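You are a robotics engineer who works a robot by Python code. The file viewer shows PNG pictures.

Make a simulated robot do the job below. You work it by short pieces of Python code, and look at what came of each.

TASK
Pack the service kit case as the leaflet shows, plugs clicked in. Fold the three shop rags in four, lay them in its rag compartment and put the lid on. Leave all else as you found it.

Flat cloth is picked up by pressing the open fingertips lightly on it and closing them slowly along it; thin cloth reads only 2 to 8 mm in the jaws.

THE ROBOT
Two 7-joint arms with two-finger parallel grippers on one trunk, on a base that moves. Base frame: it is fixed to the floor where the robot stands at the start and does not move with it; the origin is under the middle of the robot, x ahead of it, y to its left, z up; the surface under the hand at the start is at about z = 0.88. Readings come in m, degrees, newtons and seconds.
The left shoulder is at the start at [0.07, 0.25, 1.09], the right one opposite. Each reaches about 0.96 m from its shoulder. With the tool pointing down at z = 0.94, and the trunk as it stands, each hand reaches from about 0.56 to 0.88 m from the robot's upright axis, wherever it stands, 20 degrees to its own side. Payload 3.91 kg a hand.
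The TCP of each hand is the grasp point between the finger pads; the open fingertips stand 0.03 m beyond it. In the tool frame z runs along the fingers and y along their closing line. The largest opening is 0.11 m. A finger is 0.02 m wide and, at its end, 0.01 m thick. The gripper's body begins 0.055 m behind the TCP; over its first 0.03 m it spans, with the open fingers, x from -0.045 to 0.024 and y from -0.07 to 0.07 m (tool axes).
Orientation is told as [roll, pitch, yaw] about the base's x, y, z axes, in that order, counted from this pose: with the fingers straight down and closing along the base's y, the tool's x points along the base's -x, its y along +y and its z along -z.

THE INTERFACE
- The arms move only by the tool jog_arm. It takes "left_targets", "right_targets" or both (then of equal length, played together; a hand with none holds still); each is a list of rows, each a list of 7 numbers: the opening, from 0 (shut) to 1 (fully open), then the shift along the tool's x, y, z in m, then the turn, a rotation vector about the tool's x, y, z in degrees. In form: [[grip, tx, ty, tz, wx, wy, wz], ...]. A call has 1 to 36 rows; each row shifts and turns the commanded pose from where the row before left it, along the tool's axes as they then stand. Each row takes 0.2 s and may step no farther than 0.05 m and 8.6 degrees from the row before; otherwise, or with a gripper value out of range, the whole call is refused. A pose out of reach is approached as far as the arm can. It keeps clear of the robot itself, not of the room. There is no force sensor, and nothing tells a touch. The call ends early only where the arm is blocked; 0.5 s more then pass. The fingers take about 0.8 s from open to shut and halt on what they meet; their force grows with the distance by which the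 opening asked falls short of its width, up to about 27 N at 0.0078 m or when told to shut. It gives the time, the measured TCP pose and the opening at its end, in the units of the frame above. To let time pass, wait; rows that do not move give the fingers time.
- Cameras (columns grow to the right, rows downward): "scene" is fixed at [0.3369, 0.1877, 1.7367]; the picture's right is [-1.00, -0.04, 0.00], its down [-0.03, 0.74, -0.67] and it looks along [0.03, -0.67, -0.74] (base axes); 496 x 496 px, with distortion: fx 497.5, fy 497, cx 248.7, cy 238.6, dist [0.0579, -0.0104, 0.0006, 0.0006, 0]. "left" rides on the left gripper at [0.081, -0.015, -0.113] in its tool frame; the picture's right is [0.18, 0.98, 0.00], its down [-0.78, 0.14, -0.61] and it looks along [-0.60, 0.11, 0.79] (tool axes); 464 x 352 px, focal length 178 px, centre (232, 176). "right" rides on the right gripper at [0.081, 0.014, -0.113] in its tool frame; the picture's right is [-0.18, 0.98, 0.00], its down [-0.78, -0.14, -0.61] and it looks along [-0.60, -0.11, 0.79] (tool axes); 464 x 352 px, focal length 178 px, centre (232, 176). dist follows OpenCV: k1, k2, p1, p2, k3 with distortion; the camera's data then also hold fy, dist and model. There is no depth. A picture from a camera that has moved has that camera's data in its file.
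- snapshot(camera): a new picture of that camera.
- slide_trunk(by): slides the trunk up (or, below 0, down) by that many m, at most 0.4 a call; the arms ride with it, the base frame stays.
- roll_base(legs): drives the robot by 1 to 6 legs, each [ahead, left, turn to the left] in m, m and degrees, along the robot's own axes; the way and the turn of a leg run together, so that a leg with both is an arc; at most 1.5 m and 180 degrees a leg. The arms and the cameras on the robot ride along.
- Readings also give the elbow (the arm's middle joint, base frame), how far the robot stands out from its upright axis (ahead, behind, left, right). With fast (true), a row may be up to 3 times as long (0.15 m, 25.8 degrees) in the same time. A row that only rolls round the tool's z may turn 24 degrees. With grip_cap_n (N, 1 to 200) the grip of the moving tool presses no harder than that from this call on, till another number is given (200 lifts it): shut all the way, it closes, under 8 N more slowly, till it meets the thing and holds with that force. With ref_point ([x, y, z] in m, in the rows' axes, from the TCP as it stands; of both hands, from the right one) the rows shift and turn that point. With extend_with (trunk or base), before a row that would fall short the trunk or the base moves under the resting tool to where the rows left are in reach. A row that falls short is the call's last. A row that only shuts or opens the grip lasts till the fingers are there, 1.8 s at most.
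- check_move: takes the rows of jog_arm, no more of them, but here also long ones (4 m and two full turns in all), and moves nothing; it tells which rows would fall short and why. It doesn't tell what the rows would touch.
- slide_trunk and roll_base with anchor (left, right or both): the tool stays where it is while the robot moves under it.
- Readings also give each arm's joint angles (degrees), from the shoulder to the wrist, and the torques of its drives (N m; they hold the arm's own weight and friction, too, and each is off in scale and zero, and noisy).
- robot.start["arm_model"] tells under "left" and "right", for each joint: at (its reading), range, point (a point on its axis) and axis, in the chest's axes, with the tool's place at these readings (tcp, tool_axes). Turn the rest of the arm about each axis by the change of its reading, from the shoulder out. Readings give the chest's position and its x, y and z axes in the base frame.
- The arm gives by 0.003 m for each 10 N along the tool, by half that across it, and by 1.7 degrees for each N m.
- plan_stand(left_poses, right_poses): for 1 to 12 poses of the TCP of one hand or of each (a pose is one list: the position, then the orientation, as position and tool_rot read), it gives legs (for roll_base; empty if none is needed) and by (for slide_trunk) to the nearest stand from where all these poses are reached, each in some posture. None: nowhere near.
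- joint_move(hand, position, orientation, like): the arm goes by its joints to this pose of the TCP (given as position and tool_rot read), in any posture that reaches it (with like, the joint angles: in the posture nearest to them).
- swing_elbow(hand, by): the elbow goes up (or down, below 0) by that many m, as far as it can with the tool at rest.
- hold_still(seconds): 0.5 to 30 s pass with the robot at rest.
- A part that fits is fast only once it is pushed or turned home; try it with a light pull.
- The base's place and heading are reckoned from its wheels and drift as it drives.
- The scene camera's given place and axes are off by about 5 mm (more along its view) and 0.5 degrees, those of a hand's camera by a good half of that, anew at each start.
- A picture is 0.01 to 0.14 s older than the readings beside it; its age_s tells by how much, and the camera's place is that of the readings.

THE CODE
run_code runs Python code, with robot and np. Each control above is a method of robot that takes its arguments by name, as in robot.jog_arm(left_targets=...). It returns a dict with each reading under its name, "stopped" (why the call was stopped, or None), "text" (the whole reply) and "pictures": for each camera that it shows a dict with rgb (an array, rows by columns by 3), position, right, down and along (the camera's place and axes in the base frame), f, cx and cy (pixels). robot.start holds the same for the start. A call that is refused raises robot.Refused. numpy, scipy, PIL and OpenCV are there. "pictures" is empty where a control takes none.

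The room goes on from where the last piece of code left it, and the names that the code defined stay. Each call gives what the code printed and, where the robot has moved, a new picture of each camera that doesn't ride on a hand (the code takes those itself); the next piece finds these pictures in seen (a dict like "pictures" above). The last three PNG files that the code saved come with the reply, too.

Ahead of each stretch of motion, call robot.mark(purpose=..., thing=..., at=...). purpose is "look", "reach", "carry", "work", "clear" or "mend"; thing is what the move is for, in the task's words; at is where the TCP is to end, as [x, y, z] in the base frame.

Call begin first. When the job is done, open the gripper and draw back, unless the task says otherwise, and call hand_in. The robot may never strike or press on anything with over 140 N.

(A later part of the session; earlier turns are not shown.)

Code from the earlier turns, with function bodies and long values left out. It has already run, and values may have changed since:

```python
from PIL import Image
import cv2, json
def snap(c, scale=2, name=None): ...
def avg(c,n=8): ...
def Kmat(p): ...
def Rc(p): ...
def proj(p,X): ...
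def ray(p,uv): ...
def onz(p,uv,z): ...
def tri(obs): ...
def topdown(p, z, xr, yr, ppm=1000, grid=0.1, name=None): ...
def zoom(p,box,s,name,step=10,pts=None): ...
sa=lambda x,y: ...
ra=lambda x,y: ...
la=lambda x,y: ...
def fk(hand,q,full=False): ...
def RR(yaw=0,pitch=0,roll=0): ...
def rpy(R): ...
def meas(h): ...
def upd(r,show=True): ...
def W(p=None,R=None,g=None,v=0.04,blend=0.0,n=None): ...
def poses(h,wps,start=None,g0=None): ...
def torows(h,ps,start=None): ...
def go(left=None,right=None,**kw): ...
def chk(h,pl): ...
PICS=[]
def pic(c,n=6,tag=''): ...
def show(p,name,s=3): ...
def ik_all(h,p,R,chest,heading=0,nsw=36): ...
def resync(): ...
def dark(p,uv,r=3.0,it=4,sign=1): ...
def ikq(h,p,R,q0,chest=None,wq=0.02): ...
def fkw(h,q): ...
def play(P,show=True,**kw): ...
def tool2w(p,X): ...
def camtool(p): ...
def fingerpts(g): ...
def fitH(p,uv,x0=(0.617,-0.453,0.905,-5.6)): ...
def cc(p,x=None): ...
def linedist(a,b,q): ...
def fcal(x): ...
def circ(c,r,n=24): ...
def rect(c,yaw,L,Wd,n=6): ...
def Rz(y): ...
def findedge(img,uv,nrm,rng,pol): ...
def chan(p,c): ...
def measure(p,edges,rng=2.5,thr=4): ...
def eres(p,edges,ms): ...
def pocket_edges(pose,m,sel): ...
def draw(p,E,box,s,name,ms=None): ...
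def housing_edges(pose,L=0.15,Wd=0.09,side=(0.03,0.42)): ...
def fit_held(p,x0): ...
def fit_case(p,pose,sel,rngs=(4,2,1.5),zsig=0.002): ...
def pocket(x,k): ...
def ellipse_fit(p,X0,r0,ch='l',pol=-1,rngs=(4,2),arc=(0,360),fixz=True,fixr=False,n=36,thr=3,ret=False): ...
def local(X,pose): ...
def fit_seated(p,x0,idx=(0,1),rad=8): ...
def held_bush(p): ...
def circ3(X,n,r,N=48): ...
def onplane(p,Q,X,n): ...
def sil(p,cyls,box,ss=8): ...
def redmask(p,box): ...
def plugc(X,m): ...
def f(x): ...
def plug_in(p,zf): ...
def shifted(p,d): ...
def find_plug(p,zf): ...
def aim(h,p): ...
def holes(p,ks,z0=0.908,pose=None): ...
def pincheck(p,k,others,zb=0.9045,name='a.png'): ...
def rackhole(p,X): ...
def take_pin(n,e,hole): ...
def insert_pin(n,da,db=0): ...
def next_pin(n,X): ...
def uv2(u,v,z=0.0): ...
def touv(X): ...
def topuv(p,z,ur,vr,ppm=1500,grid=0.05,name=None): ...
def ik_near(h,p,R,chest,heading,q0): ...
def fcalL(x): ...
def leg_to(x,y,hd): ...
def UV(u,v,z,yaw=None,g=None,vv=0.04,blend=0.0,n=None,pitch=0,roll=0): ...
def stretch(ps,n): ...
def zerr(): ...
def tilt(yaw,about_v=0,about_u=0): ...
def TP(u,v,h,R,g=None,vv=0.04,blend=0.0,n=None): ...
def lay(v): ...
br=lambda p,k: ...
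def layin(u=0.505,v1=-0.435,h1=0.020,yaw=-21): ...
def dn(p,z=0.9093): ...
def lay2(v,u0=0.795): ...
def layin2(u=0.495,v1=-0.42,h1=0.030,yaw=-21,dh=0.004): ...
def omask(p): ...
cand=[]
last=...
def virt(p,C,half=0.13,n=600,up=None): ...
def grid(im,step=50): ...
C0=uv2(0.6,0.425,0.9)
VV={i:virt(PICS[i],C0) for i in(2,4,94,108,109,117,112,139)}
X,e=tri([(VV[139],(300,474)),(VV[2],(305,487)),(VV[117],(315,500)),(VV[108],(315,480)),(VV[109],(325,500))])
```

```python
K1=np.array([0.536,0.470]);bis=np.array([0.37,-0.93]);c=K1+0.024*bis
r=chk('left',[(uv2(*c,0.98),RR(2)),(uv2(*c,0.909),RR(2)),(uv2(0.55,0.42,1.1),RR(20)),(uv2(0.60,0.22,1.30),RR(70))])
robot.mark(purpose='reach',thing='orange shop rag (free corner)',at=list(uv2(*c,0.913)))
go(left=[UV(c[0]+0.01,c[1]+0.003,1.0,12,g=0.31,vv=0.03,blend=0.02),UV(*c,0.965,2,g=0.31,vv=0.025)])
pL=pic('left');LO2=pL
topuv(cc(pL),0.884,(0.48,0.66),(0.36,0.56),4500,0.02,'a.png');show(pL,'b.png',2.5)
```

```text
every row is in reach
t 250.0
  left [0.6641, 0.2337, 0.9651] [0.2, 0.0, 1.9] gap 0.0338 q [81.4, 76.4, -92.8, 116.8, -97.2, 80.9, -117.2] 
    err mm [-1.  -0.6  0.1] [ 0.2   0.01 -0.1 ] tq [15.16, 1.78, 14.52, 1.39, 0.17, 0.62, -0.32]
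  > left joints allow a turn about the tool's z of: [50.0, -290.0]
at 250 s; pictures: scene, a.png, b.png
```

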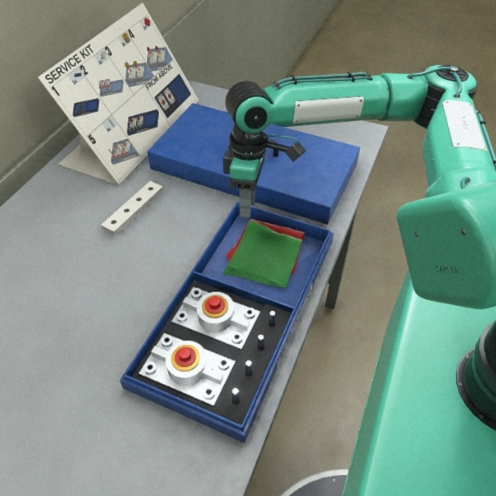

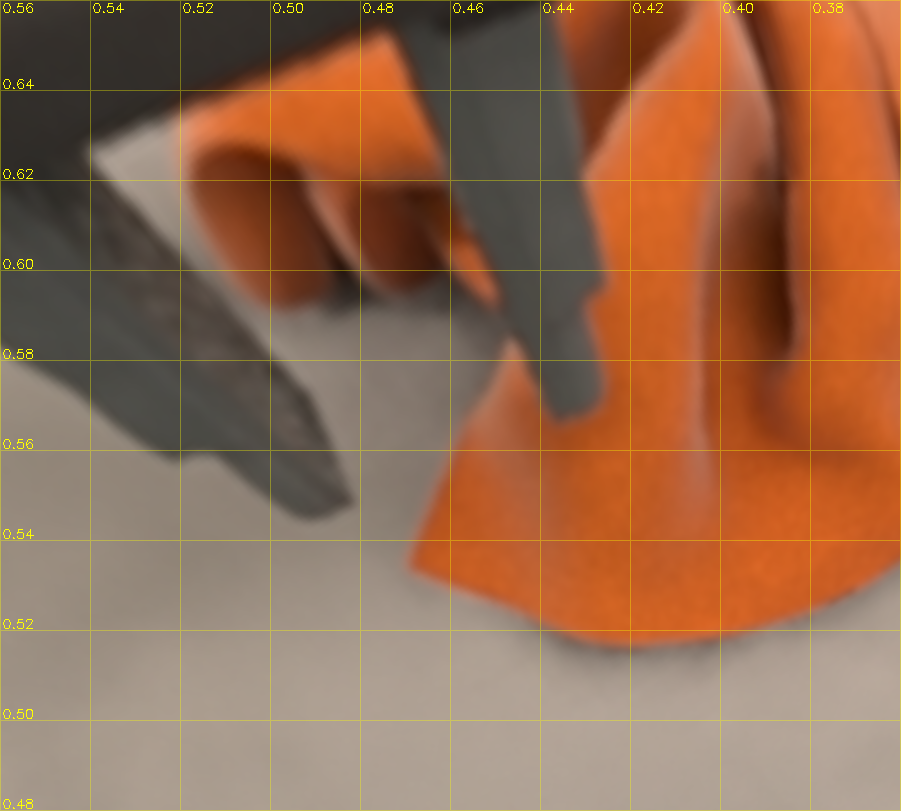

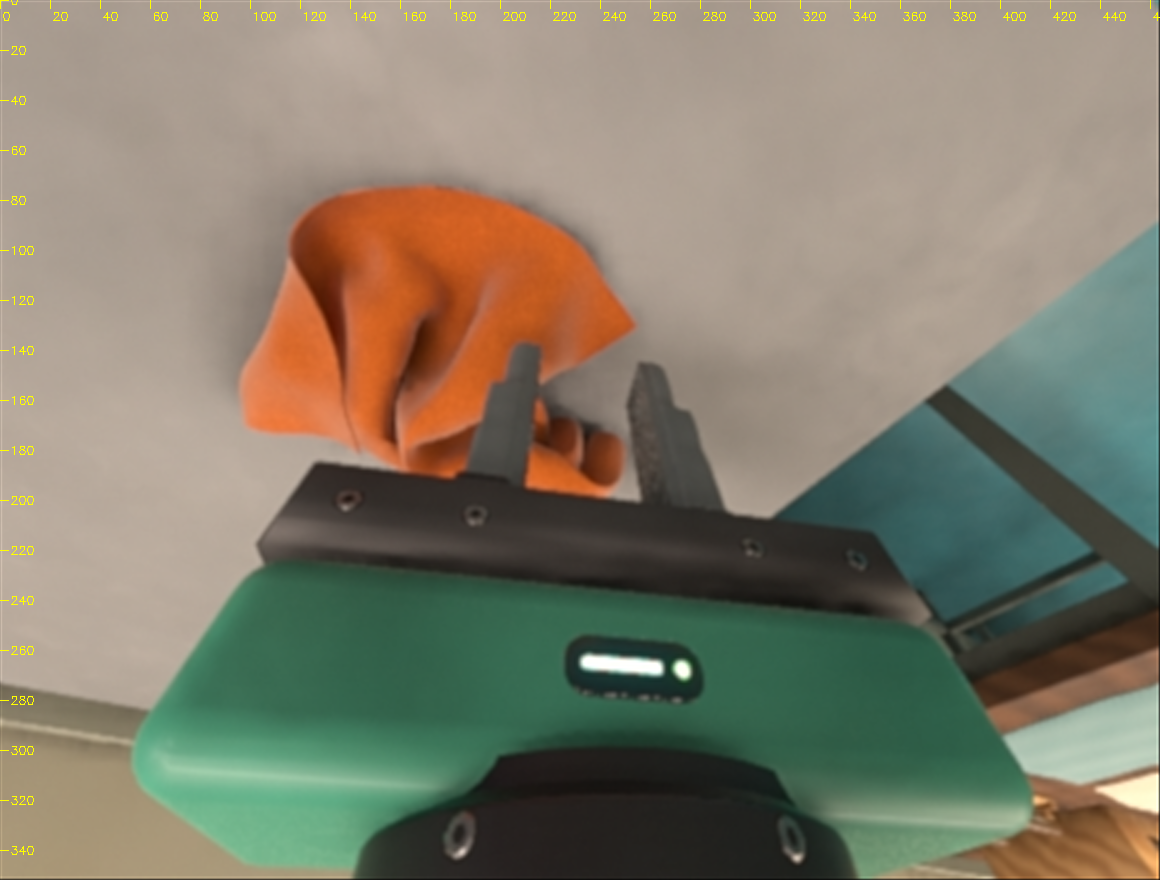

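```python
c=np.array([0.534,0.469])+0.0235*bis
p=aim('left',uv2(*c,0.91))
go(left=[W([p[0],p[1],0.928],None,None,0.018,0.005),W([p[0],p[1],0.9095],None,None,0.007)])
print(touv(meas('left')[0]).round(4),zerr())
pL0=pic('left',2)
robot.mark(purpose='work',thing='orange shop rag (pinch its corner)',at=list(meas('left')[0]))
go(left=[W(g=0.0,n=7),W(n=1)])
pL=pic('left')
zoom(pL0,(100,40,340,220),4,'a.png',20);zoom(pL,(100,40,340,220),4,'b.png',20)
```

```text
t 251.4
  left [0.663, 0.234, 0.913] [0.0, -0.2, 1.9] gap 0.0338 q [76.0, 74.9, -94.9, 114.7, -101.5, 74.7, -116.7] 
    err mm [-0.9 -1.2  3.5] [ 0.01 -0.2  -0.1 ] tq [12.35, 2.49, 11.09, 2.15, 0.37, 0.83, -0.31]
  > left joints allow a turn about the tool's z of: [50.0, -290.0]
[0.543  0.4466 0.913 ] {'left': 3.5, 'right': -0.6}
t 258.1
  left [0.6632, 0.2337, 0.913] [-0.1, -0.2, 1.8] gap 0.0034 q [76.0, 75.0, -94.8, 114.7, -101.5, 74.7, -116.8] 
    err mm [-0.7 -1.5  3.5] [-0.09 -0.2  -0.2 ] tq [11.51, 2.4, 10.68, 2.75, 0.25, 0.57, -0.28]
  > left joints allow a turn about the tool's z of: [50.0, -290.0]
at 258 s; pictures: scene, a.png, b.png
```

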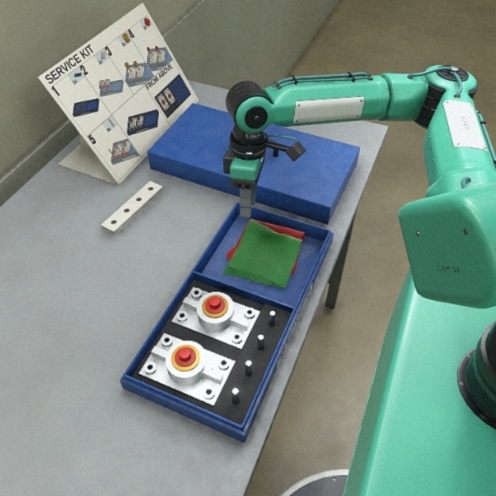

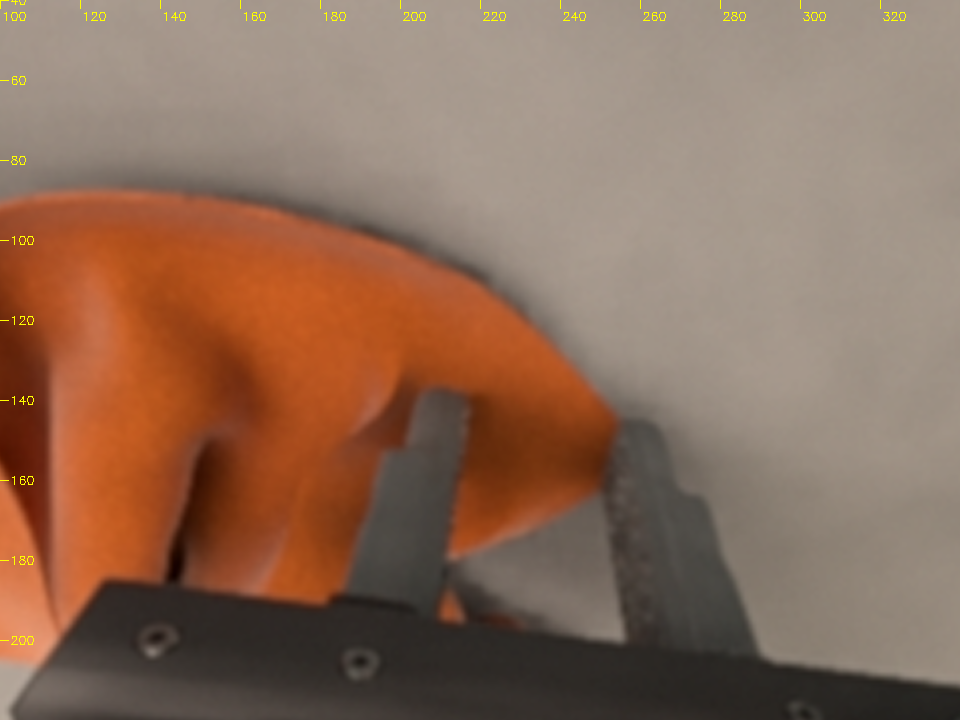

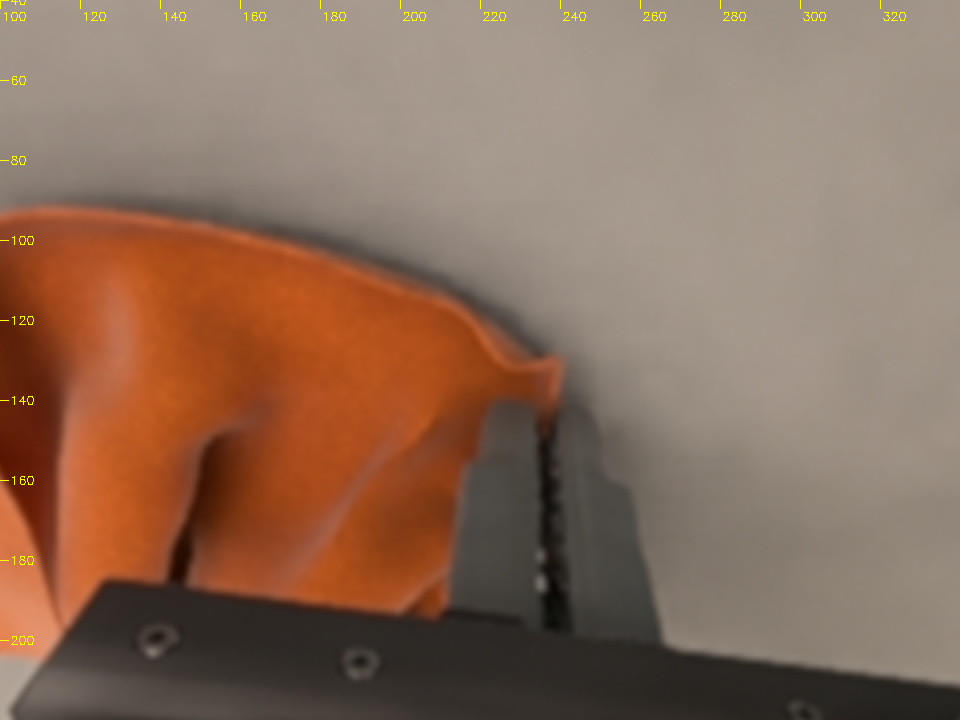

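```python
WL=[UV(0.545,0.44,0.98,4,vv=0.018,blend=0.02),UV(0.575,0.40,1.14,30,vv=0.025,blend=0.05),UV(0.60,0.26,1.30,70,vv=0.025)]
WR=[W(uv2(0.58,-0.20,1.12),tilt(35,0,30),0.5,0.04,0.06),W(uv2(0.60,-0.05,1.11),tilt(70,0,55),0.55,0.04)]
r=chk('right',[(w['p'],w['R']) for w in WR]+[(uv2(0.60,0.2,1.04),tilt(70,0,55)),(uv2(0.60,0.08,1.18),tilt(70,0,10))])
PL=poses('left',WL);PR=poses('right',WR);print(len(PL),len(PR))
if 'every row' in r['text']:
    robot.mark(purpose='work',thing='orange shop rag (lift by a corner to shake out its folds)',at=list(WL[-1]['p']))
    PR=poses('right',[W(uv2(0.58,-0.20,1.12),tilt(35,0,30),0.5,blend=0.06,n=len(PL)//2),W(uv2(0.60,-0.05,1.11),tilt(70,0,55),0.55,n=len(PL)-len(PL)//2)])
    play({'left':PL,'right':PR})
    pR=pic('right');pL=pic('left');pS=pic('scene')
    show(pR,'a.png',2.5);show(pL,'b.png',2.5);show(pS,'c.png',2)
```

```text
every row is in reach
20 13
t 263.5
  left [0.6522, 0.0386, 1.2997] [0.0, 0.3, 69.9] gap 0.0028 q [120.4, 45.1, -91.4, 101.2, -64.5, 104.8, -30.9] 
    err mm [-0.5 -0.5 -0.3] [-0.28  0.1  -0.1 ] tq [23.08, -3.73, 14.05, -3.59, 0.17, 0.61, -0.3]
  right [0.5463, -0.2516, 1.1099] [0.0, -55.0, 70.0] gap 0.0605 q [60.4, 47.2, -55.1, 114.1, 105.2, -61.3, -34.3] 
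    err mm [-0.4  0.6 -0.1] [-0. -0. -0.] tq [27.93, 5.1, 8.54, 2.88, 0.48, 0.77, -0.02]
  > left joints allow a turn about the tool's z of: [140.0, -220.0]
  > right joints allow a turn about the tool's z of: [250.0, -140.0]
at 265 s; pictures: scene, a.png, b.png, c.png
```

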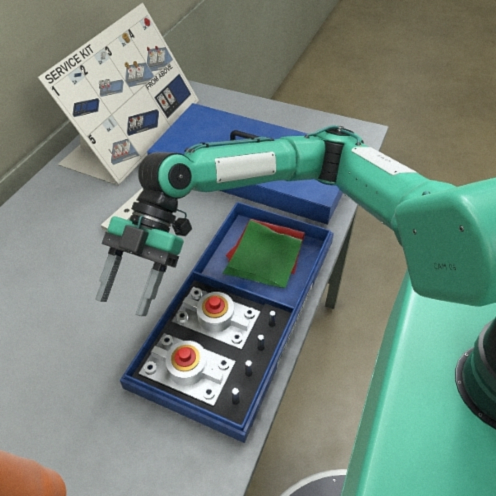

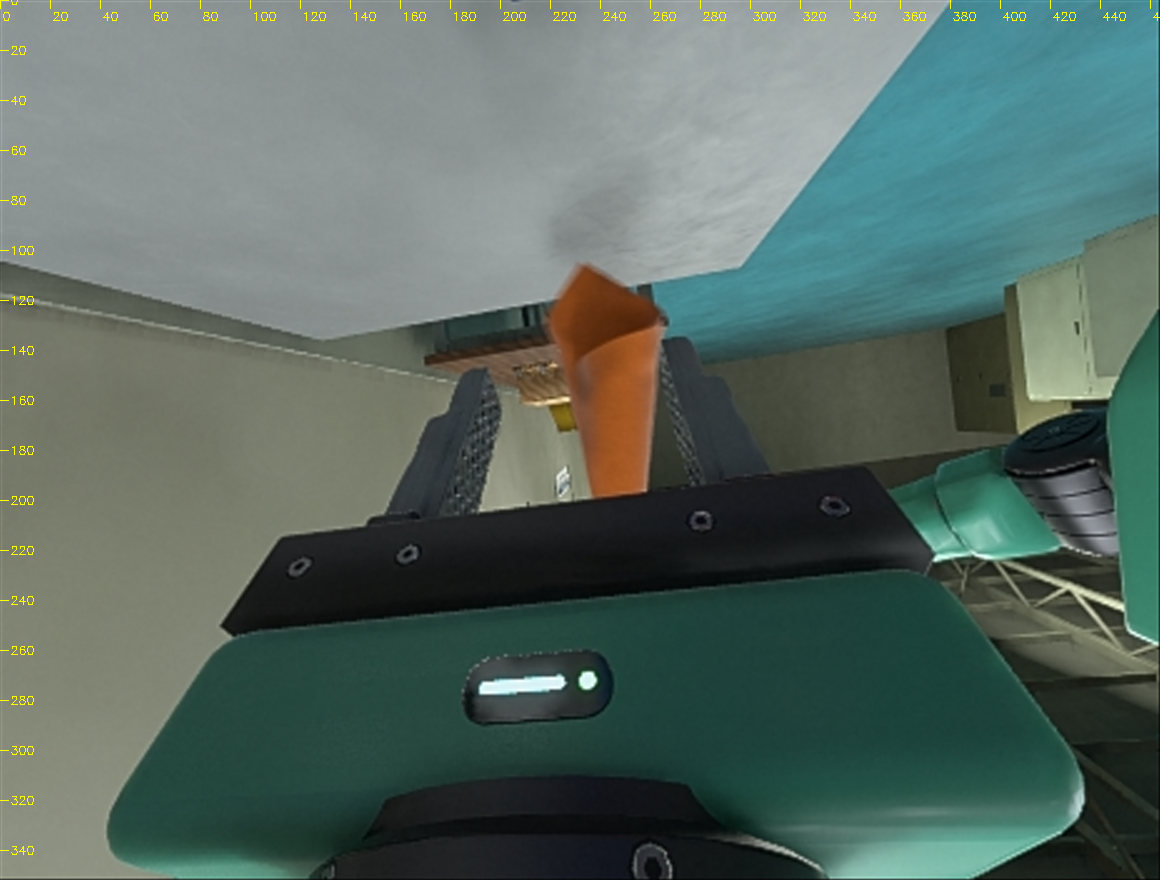

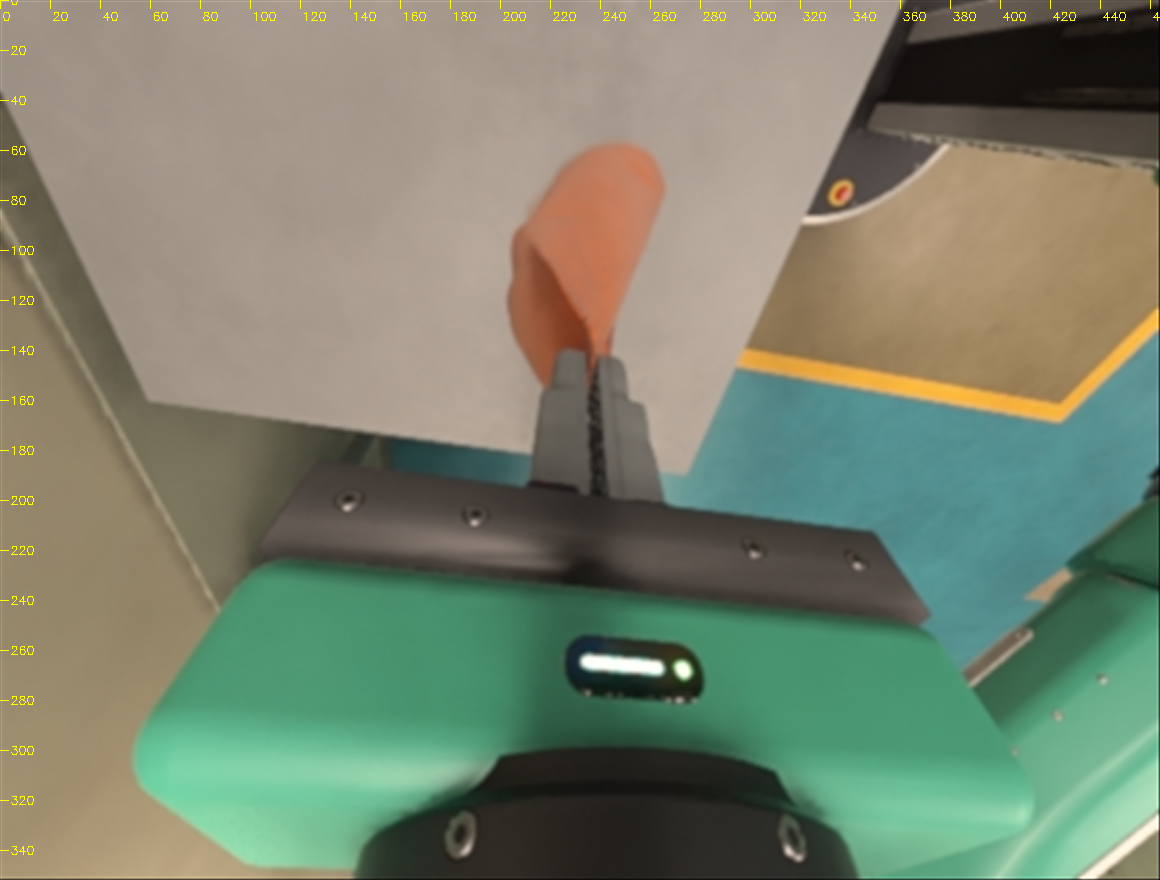

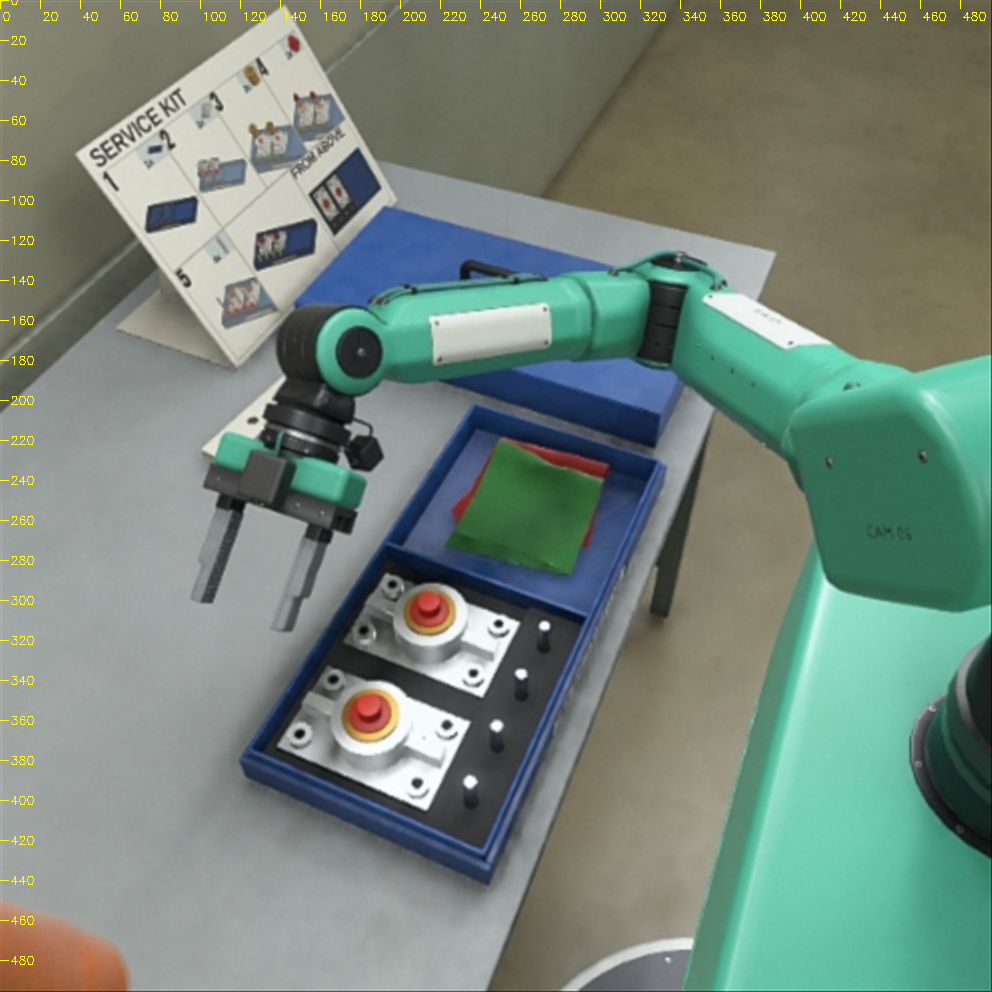

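```python
pR=pic('right',6);pL=pic('left',6);pS=pic('scene',3)
def flip(p):
    return p
zoom(pR,(195,90,295,210),8,'a.png');zoom(pL,(180,45,290,175),8,'b.png');zoom(pS,(0,420,100,496),8,'c.png')
r=robot.snapshot(camera='right');print(r['text'][:300])
```

```text
taken
at 269 s; pictures: a.png, b.png, c.png
```

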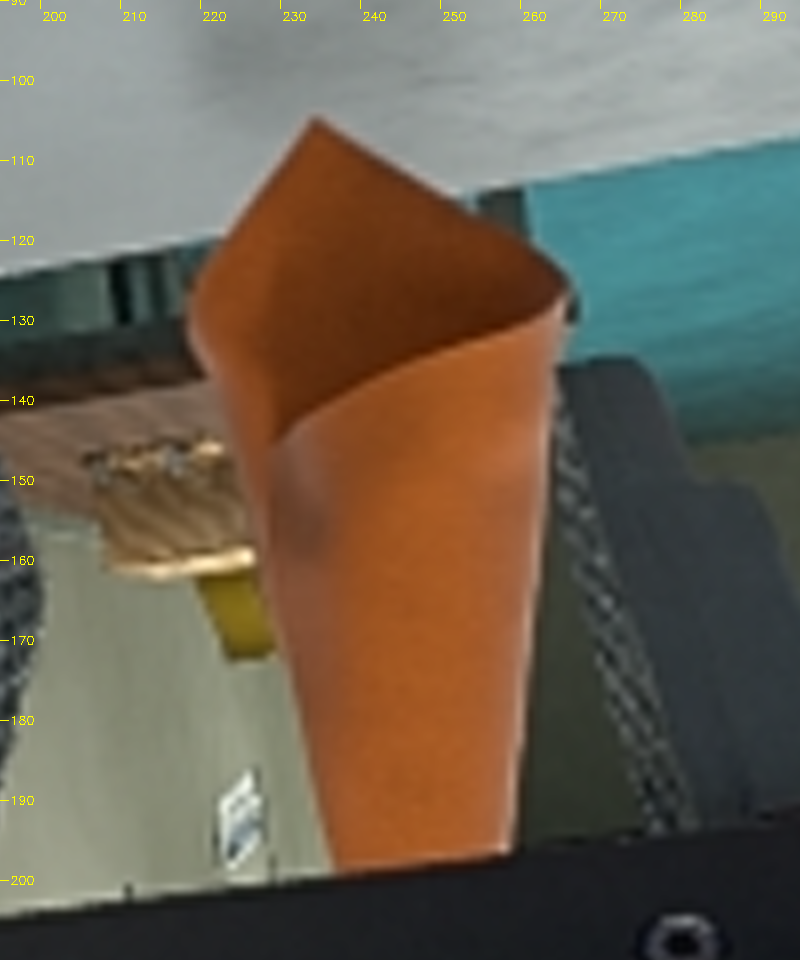

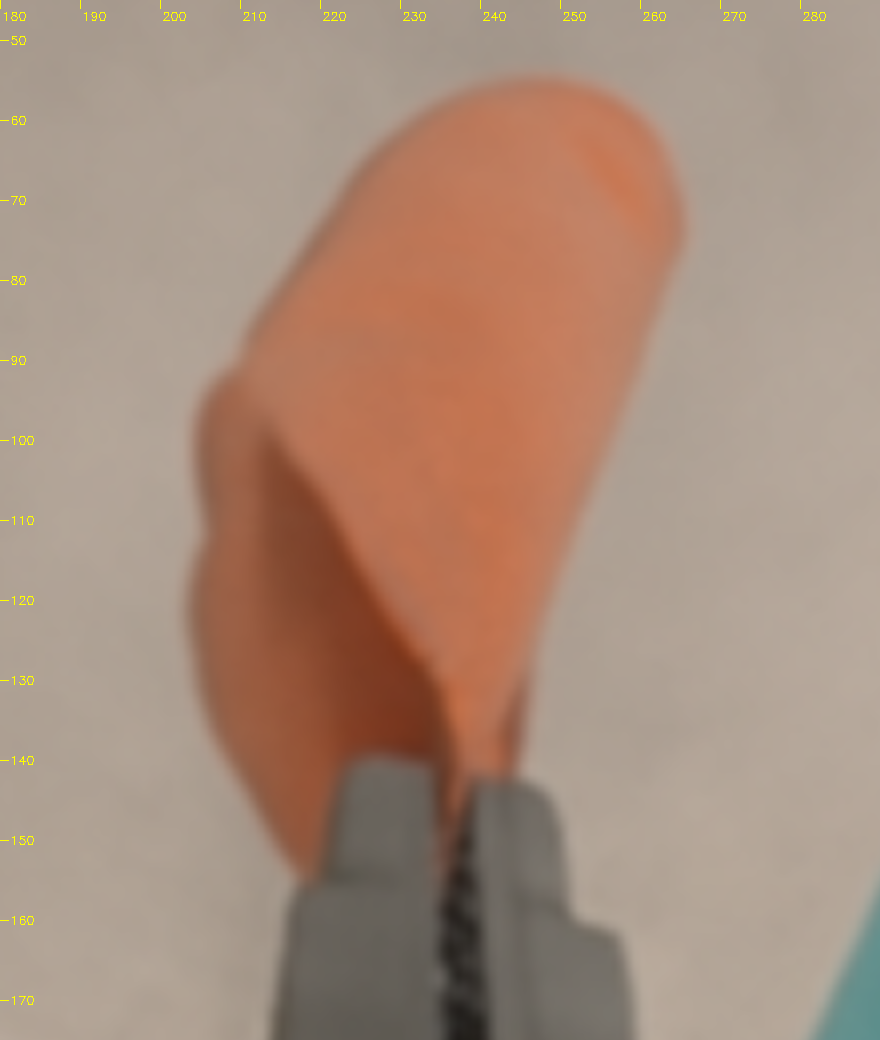

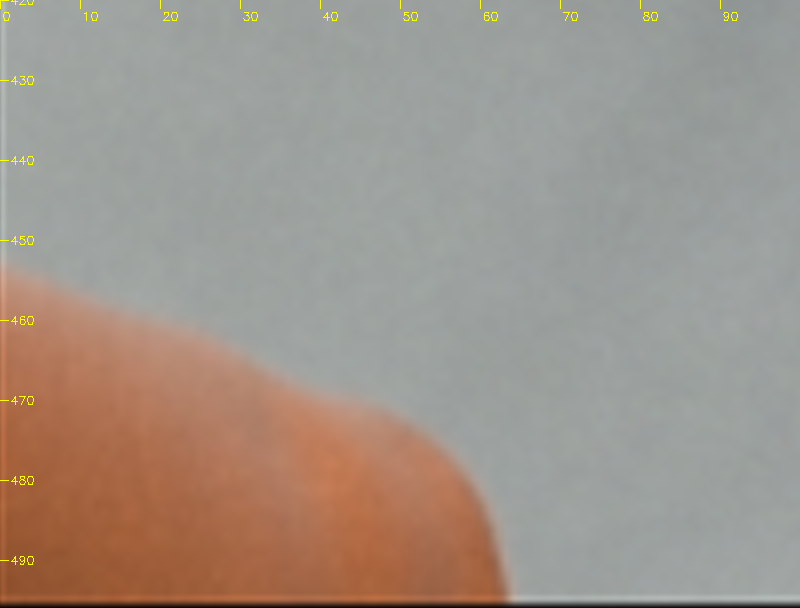

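```python
RO3,LO3,SO3=pR,pL,pS
qR,qL=cc(pR),cc(pL)
def epi(qa,a,qb,ds):
    d=ray(qa,a)[0];X=qa['position']+np.outer(ds,d);return X,proj(qb,X)
for nm,a,b in [('K2',(229,146),(209,90)),('rim',(240,138),(222,69)),('rim2',(252,133),(245,55)),('near',(266,127),(265,75)),('far',(219,131),(204,100)),('far2',(219,131),(203,122))]:
    X,e=tri([(qR,a),(qL,b)]);print(nm,touv(X).round(3),e)
pts=[]
for a in [(229,146),(219,131),(234,105),(222,138)]:
    X,m=epi(qR,a,qL,np.arange(0.38,0.54,0.01));pts.append(m);print(a,touv(X[[0,5,10,15]]).round(3).tolist())
zoom(pL,(180,45,290,175),8,'b.png',pts=np.vstack(pts))
im=pR['rgb'].astype(float);im=np.clip((im/im[100:200,215:270].max())**0.7*255,0,255).astype(np.uint8)
zoom(im,(210,100,275,205),10,'a.png')
```

```text
K2 [0.638 0.264 1.052] [0.0064, 0.0064]
rim [0.612 0.227 1.043] [0.0129, 0.0129]
rim2 [0.58  0.199 1.04 ] [0.0086, 0.0086]
near [0.541 0.224 1.027] [0.0027, 0.0027]
far [0.657 0.297 1.003] [0.0005, 0.0005]
far2 [0.66  0.351 0.991] [0.0038, 0.0038]
(229, 146) [[0.623, 0.188, 1.061], [0.629, 0.237, 1.055], [0.634, 0.286, 1.049], [0.639, 0.336, 1.043]]
(219, 131) [[0.639, 0.18, 1.029], [0.646, 0.228, 1.018], [0.653, 0.277, 1.008], [0.66, 0.325, 0.997]]
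(234, 105) [[0.6, 0.172, 0.985], [0.602, 0.219, 0.969], [0.604, 0.266, 0.953], [0.607, 0.313, 0.936]]
(222, 138) [[0.635, 0.183, 1.043], [0.642, 0.232, 1.035], [0.649, 0.281, 1.026], [0.655, 0.33, 1.017]]
at 269 s; pictures: b.png, a.png
```

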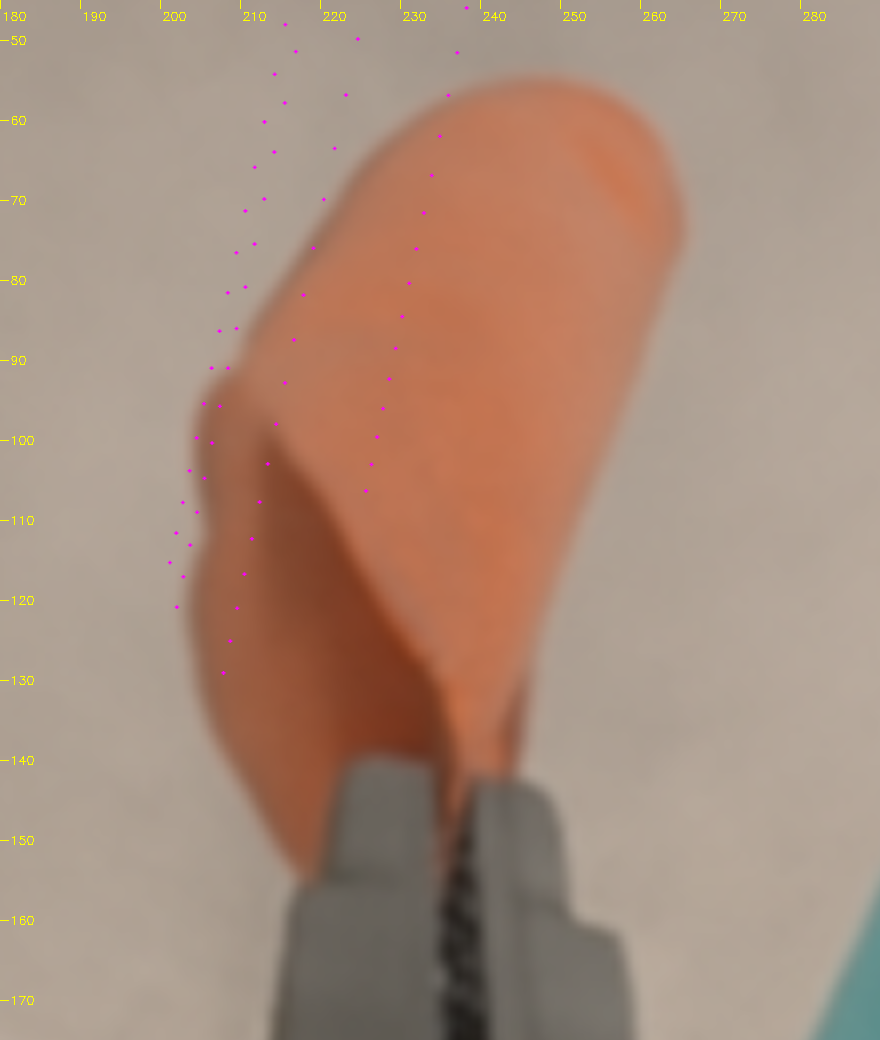

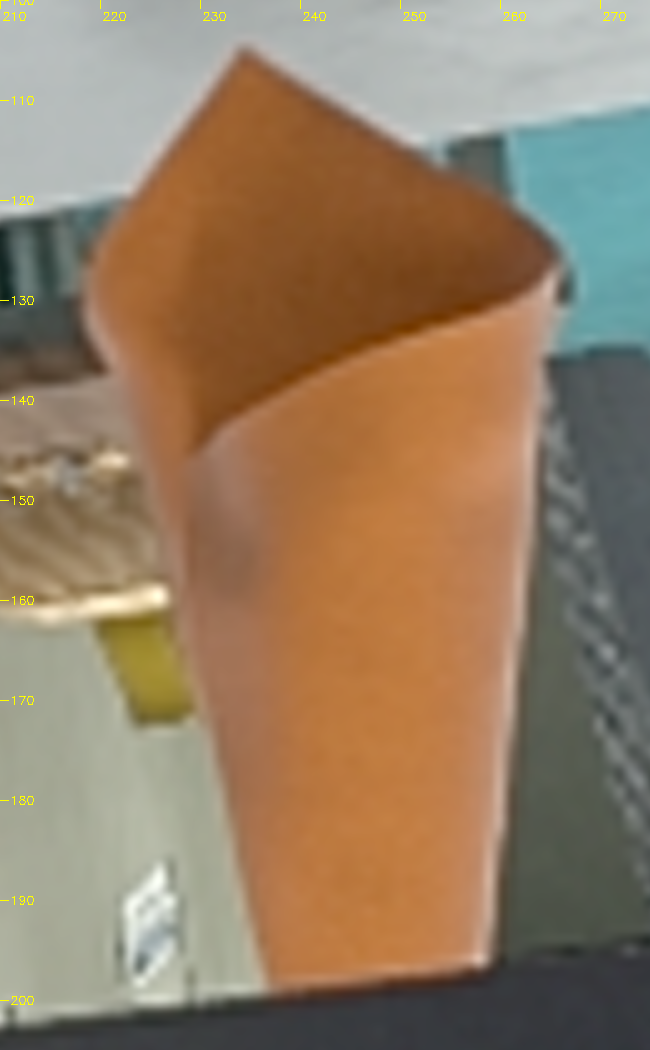

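```python
WL=[UV(0.60,0.26,1.30,-40,n=16)]
WR=[W(uv2(0.592,0.10,1.09),tilt(70,0,58),0.3,n=16)]
r=chk('left',[(uv2(0.60,0.26,1.30),RR(15)),(WL[0]['p'],WL[0]['R'])])
if 'every row' in r['text']:
    robot.mark(purpose='reach',thing='orange shop rag (second corner)',at=list(uv2(0.592,0.215,1.08)))
    go(left=WL,right=WR)
    import time;time.sleep(1.5)
    pR=pic('right',4);pL=pic('left',4)
    zoom(pR,(150,60,310,210),6,'a.png');zoom(pL,(160,30,320,180),6,'b.png')
```

```text
every row is in reach
t 272.9
  left [0.6523, 0.0395, 1.2994] [-0.3, 0.2, -40.2] gap 0.0028 q [119.0, 45.1, -89.7, 101.2, -65.1, 105.9, -140.5] 
    err mm [-0.4  0.4 -0.6] [-0.1   0.35 -0.2 ] tq [24.09, -3.35, 14.11, -3.67, 0.34, 0.65, -0.27]
  right [0.5903, -0.1079, 1.0902] [0.1, -58.2, 69.7] gap 0.0329 q [62.5, 29.2, -63.8, 110.6, 89.0, -53.0, -20.5] 
    err mm [-0.2  0.6  0.2] [ 0.21 -0.02 -0.22] tq [30.52, 1.89, 8.51, 3.5, 0.28, 0.97, 0.05]
  > left joints allow a turn about the tool's z of: [30.0, -330.0]
  > right joints allow a turn about the tool's z of: [190.0, -150.0]
at 275 s; pictures: scene, a.png, b.png
```

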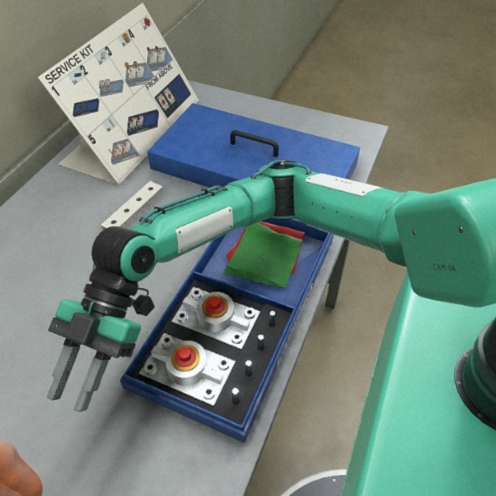

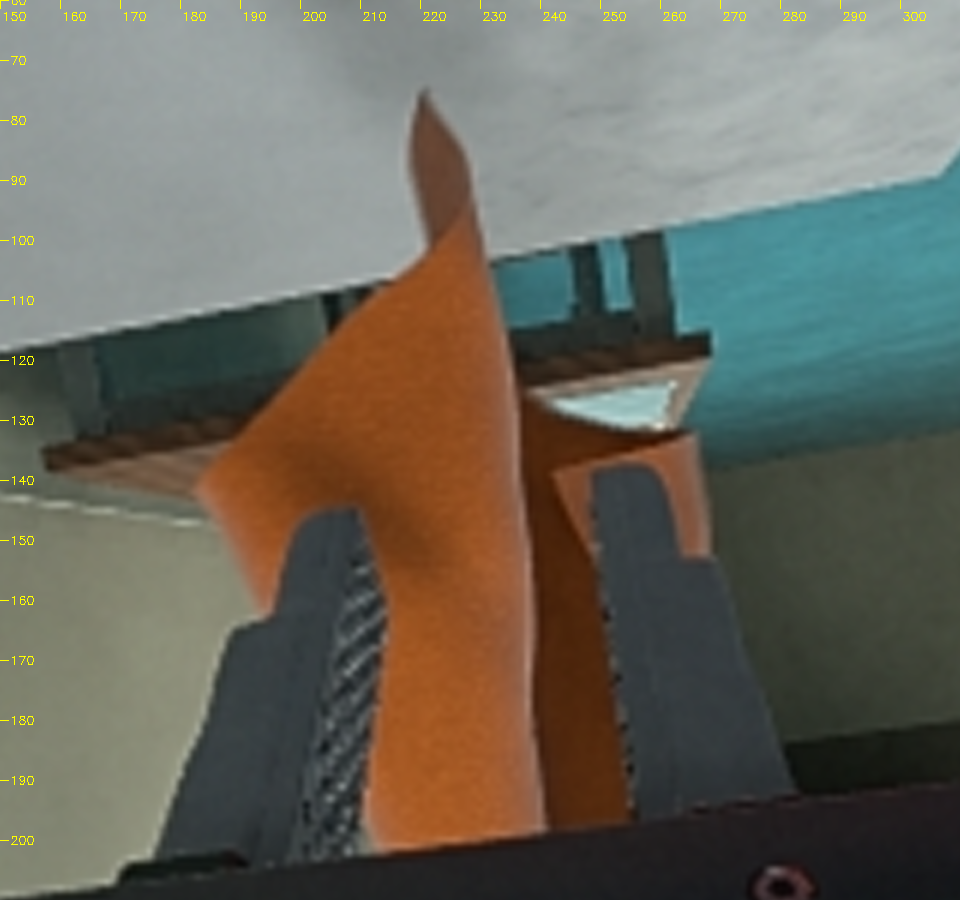

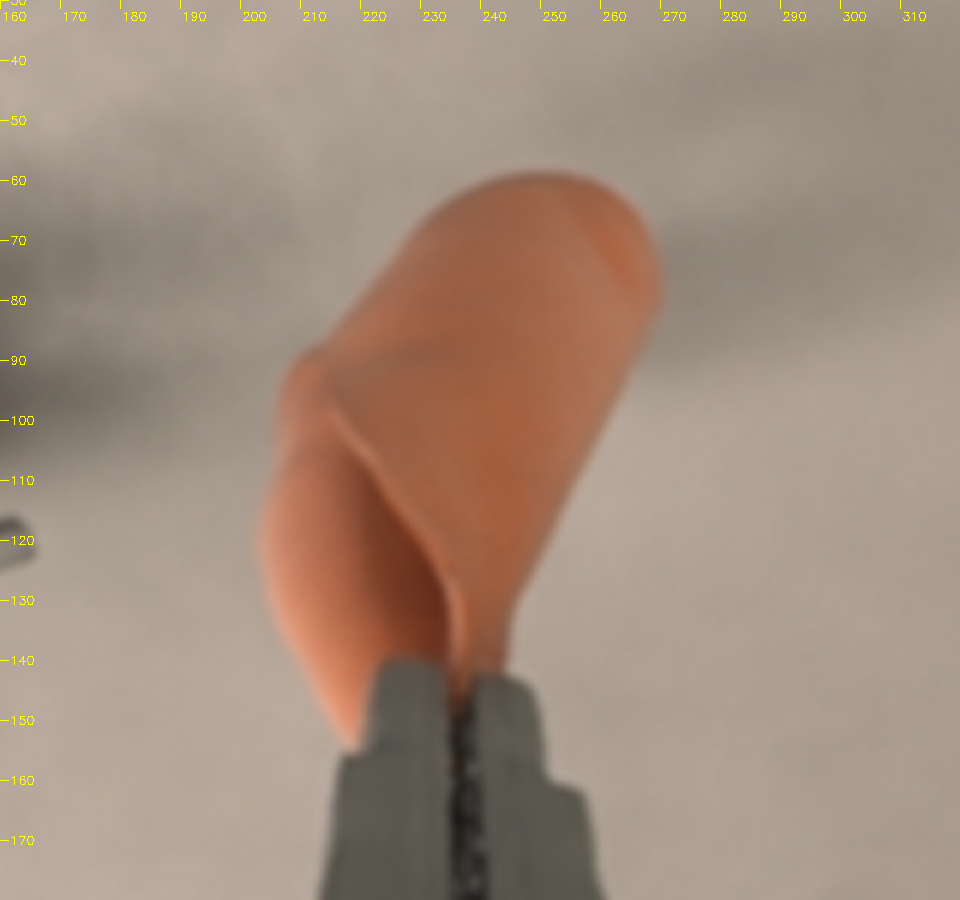

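```python
pR=pic('right',6);pL=pic('left',6);pS=pic('scene',3)
RO4,LO4=pR,pL
qR,qL=cc(pR),cc(pL)
pts=[]
for a in [(183,141),(242,139),(228,95),(205,117),(193,130)]:
    X,m=epi(qR,a,qL,np.arange(0.20,0.36,0.01));pts.append(m);print(a,touv(X[[0,5,10,15]]).round(3).tolist(),m[[0,5,10,15]].round().tolist())
zoom(pL,(160,30,320,190),6,'b.png',pts=np.vstack(pts))
zoom(pR,(150,60,310,210),6,'a.png');zoom(pS,(0,400,120,496),7,'c.png')
```

```text
(183, 141) [[0.643, 0.15, 1.056], [0.66, 0.197, 1.049], [0.677, 0.243, 1.043], [0.694, 0.29, 1.036]] [[186.0, 126.0], [210.0, 128.0], [232.0, 131.0], [254.0, 133.0]]
(242, 139) [[0.581, 0.163, 1.062], [0.583, 0.212, 1.057], [0.584, 0.262, 1.053], [0.586, 0.312, 1.048]] [[180.0, 94.0], [207.0, 89.0], [234.0, 84.0], [261.0, 79.0]]
(228, 95) [[0.589, 0.153, 1.017], [0.592, 0.2, 1.001], [0.595, 0.247, 0.985], [0.599, 0.294, 0.969]] [[182.0, 93.0], [206.0, 89.0], [228.0, 85.0], [249.0, 81.0]]
(205, 117) [[0.616, 0.154, 1.034], [0.627, 0.201, 1.023], [0.637, 0.249, 1.011], [0.647, 0.296, 0.999]] [[185.0, 109.0], [209.0, 108.0], [232.0, 107.0], [253.0, 107.0]]
(193, 130) [[0.631, 0.152, 1.046], [0.645, 0.2, 1.037], [0.659, 0.247, 1.028], [0.673, 0.294, 1.019]] [[186.0, 118.0], [210.0, 119.0], [233.0, 120.0], [254.0, 121.0]]
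at 278 s; pictures: b.png, a.png, c.png
```

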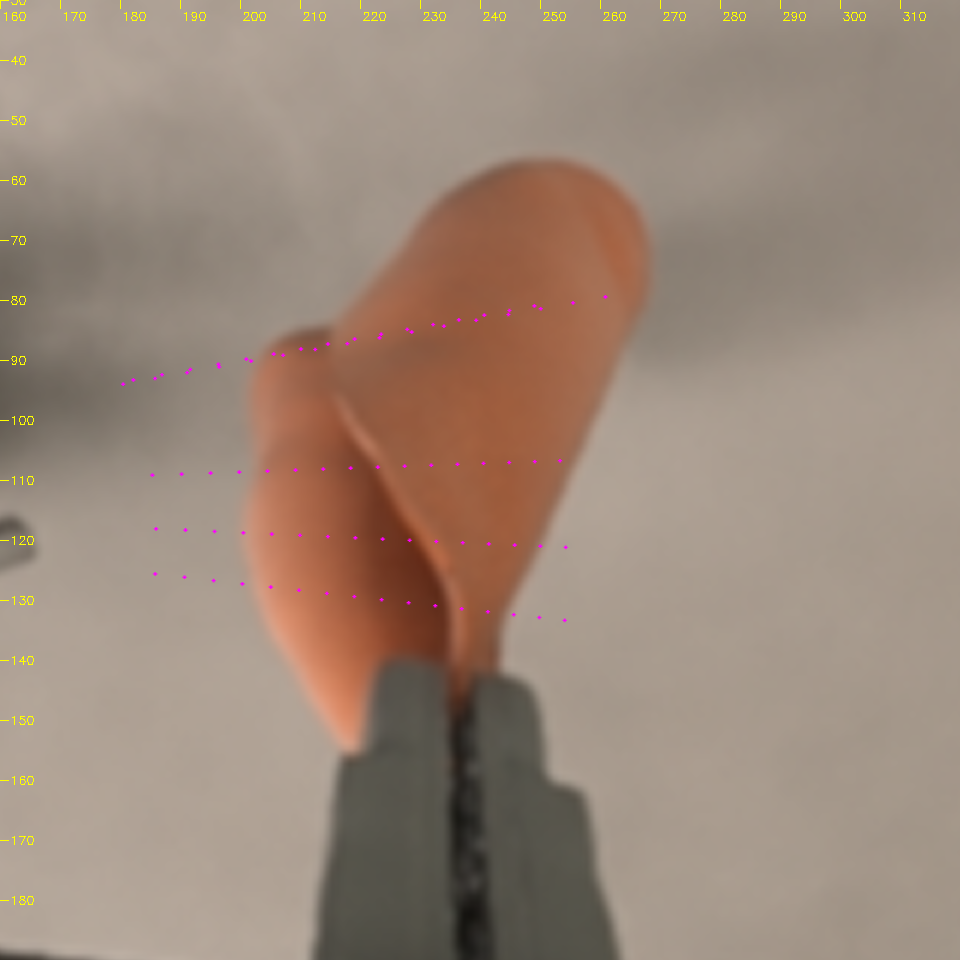

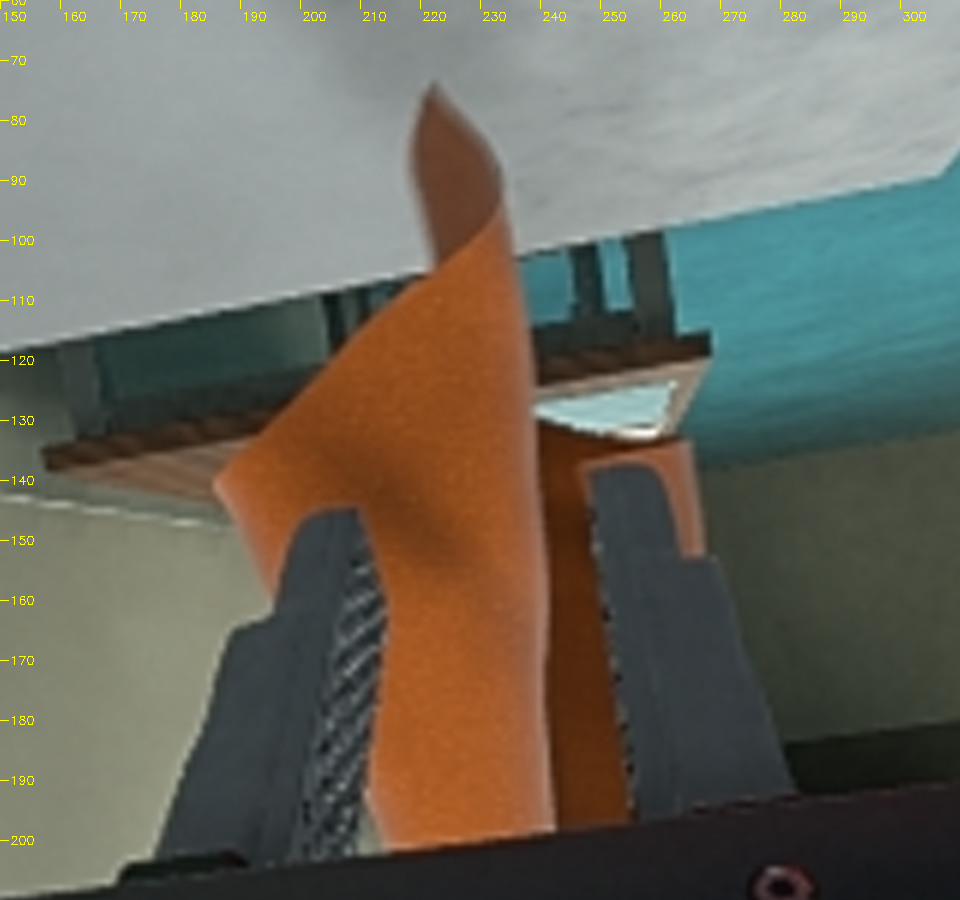

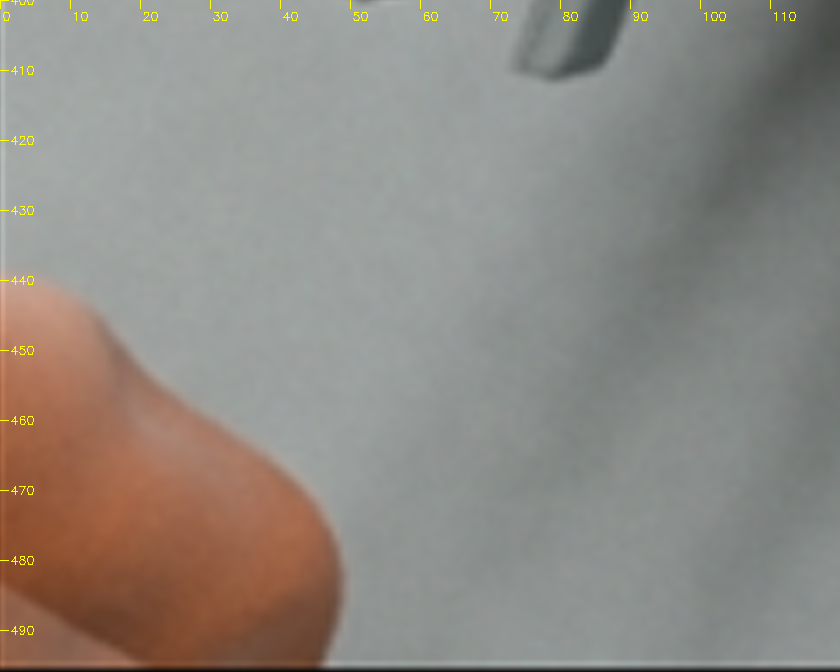

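```python
Rg=tilt(70,0,58)
go(right=[W(uv2(0.5565,0.168,1.126),Rg,0.41,0.02)])
pR=pic('right',6);pL=pic('left',6)
zoom(pR,(130,30,310,210),5.5,'a.png');zoom(pL,(140,30,320,190),5.5,'b.png')
```

```text
t 279.7
  right [0.5808, -0.0319, 1.1264] [0.5, -58.0, 69.5] gap 0.045 q [67.2, 20.3, -65.9, 111.8, 80.9, -54.0, -6.7] 
    err mm [0.4 0.6 0.4] [ 0.09  0.25 -0.08] tq [31.94, 0.0, 8.63, 2.88, -0.03, 0.97, -0.01]
  > right joints allow a turn about the tool's z of: [190.0, -160.0]
at 280 s; pictures: scene, a.png, b.png
```

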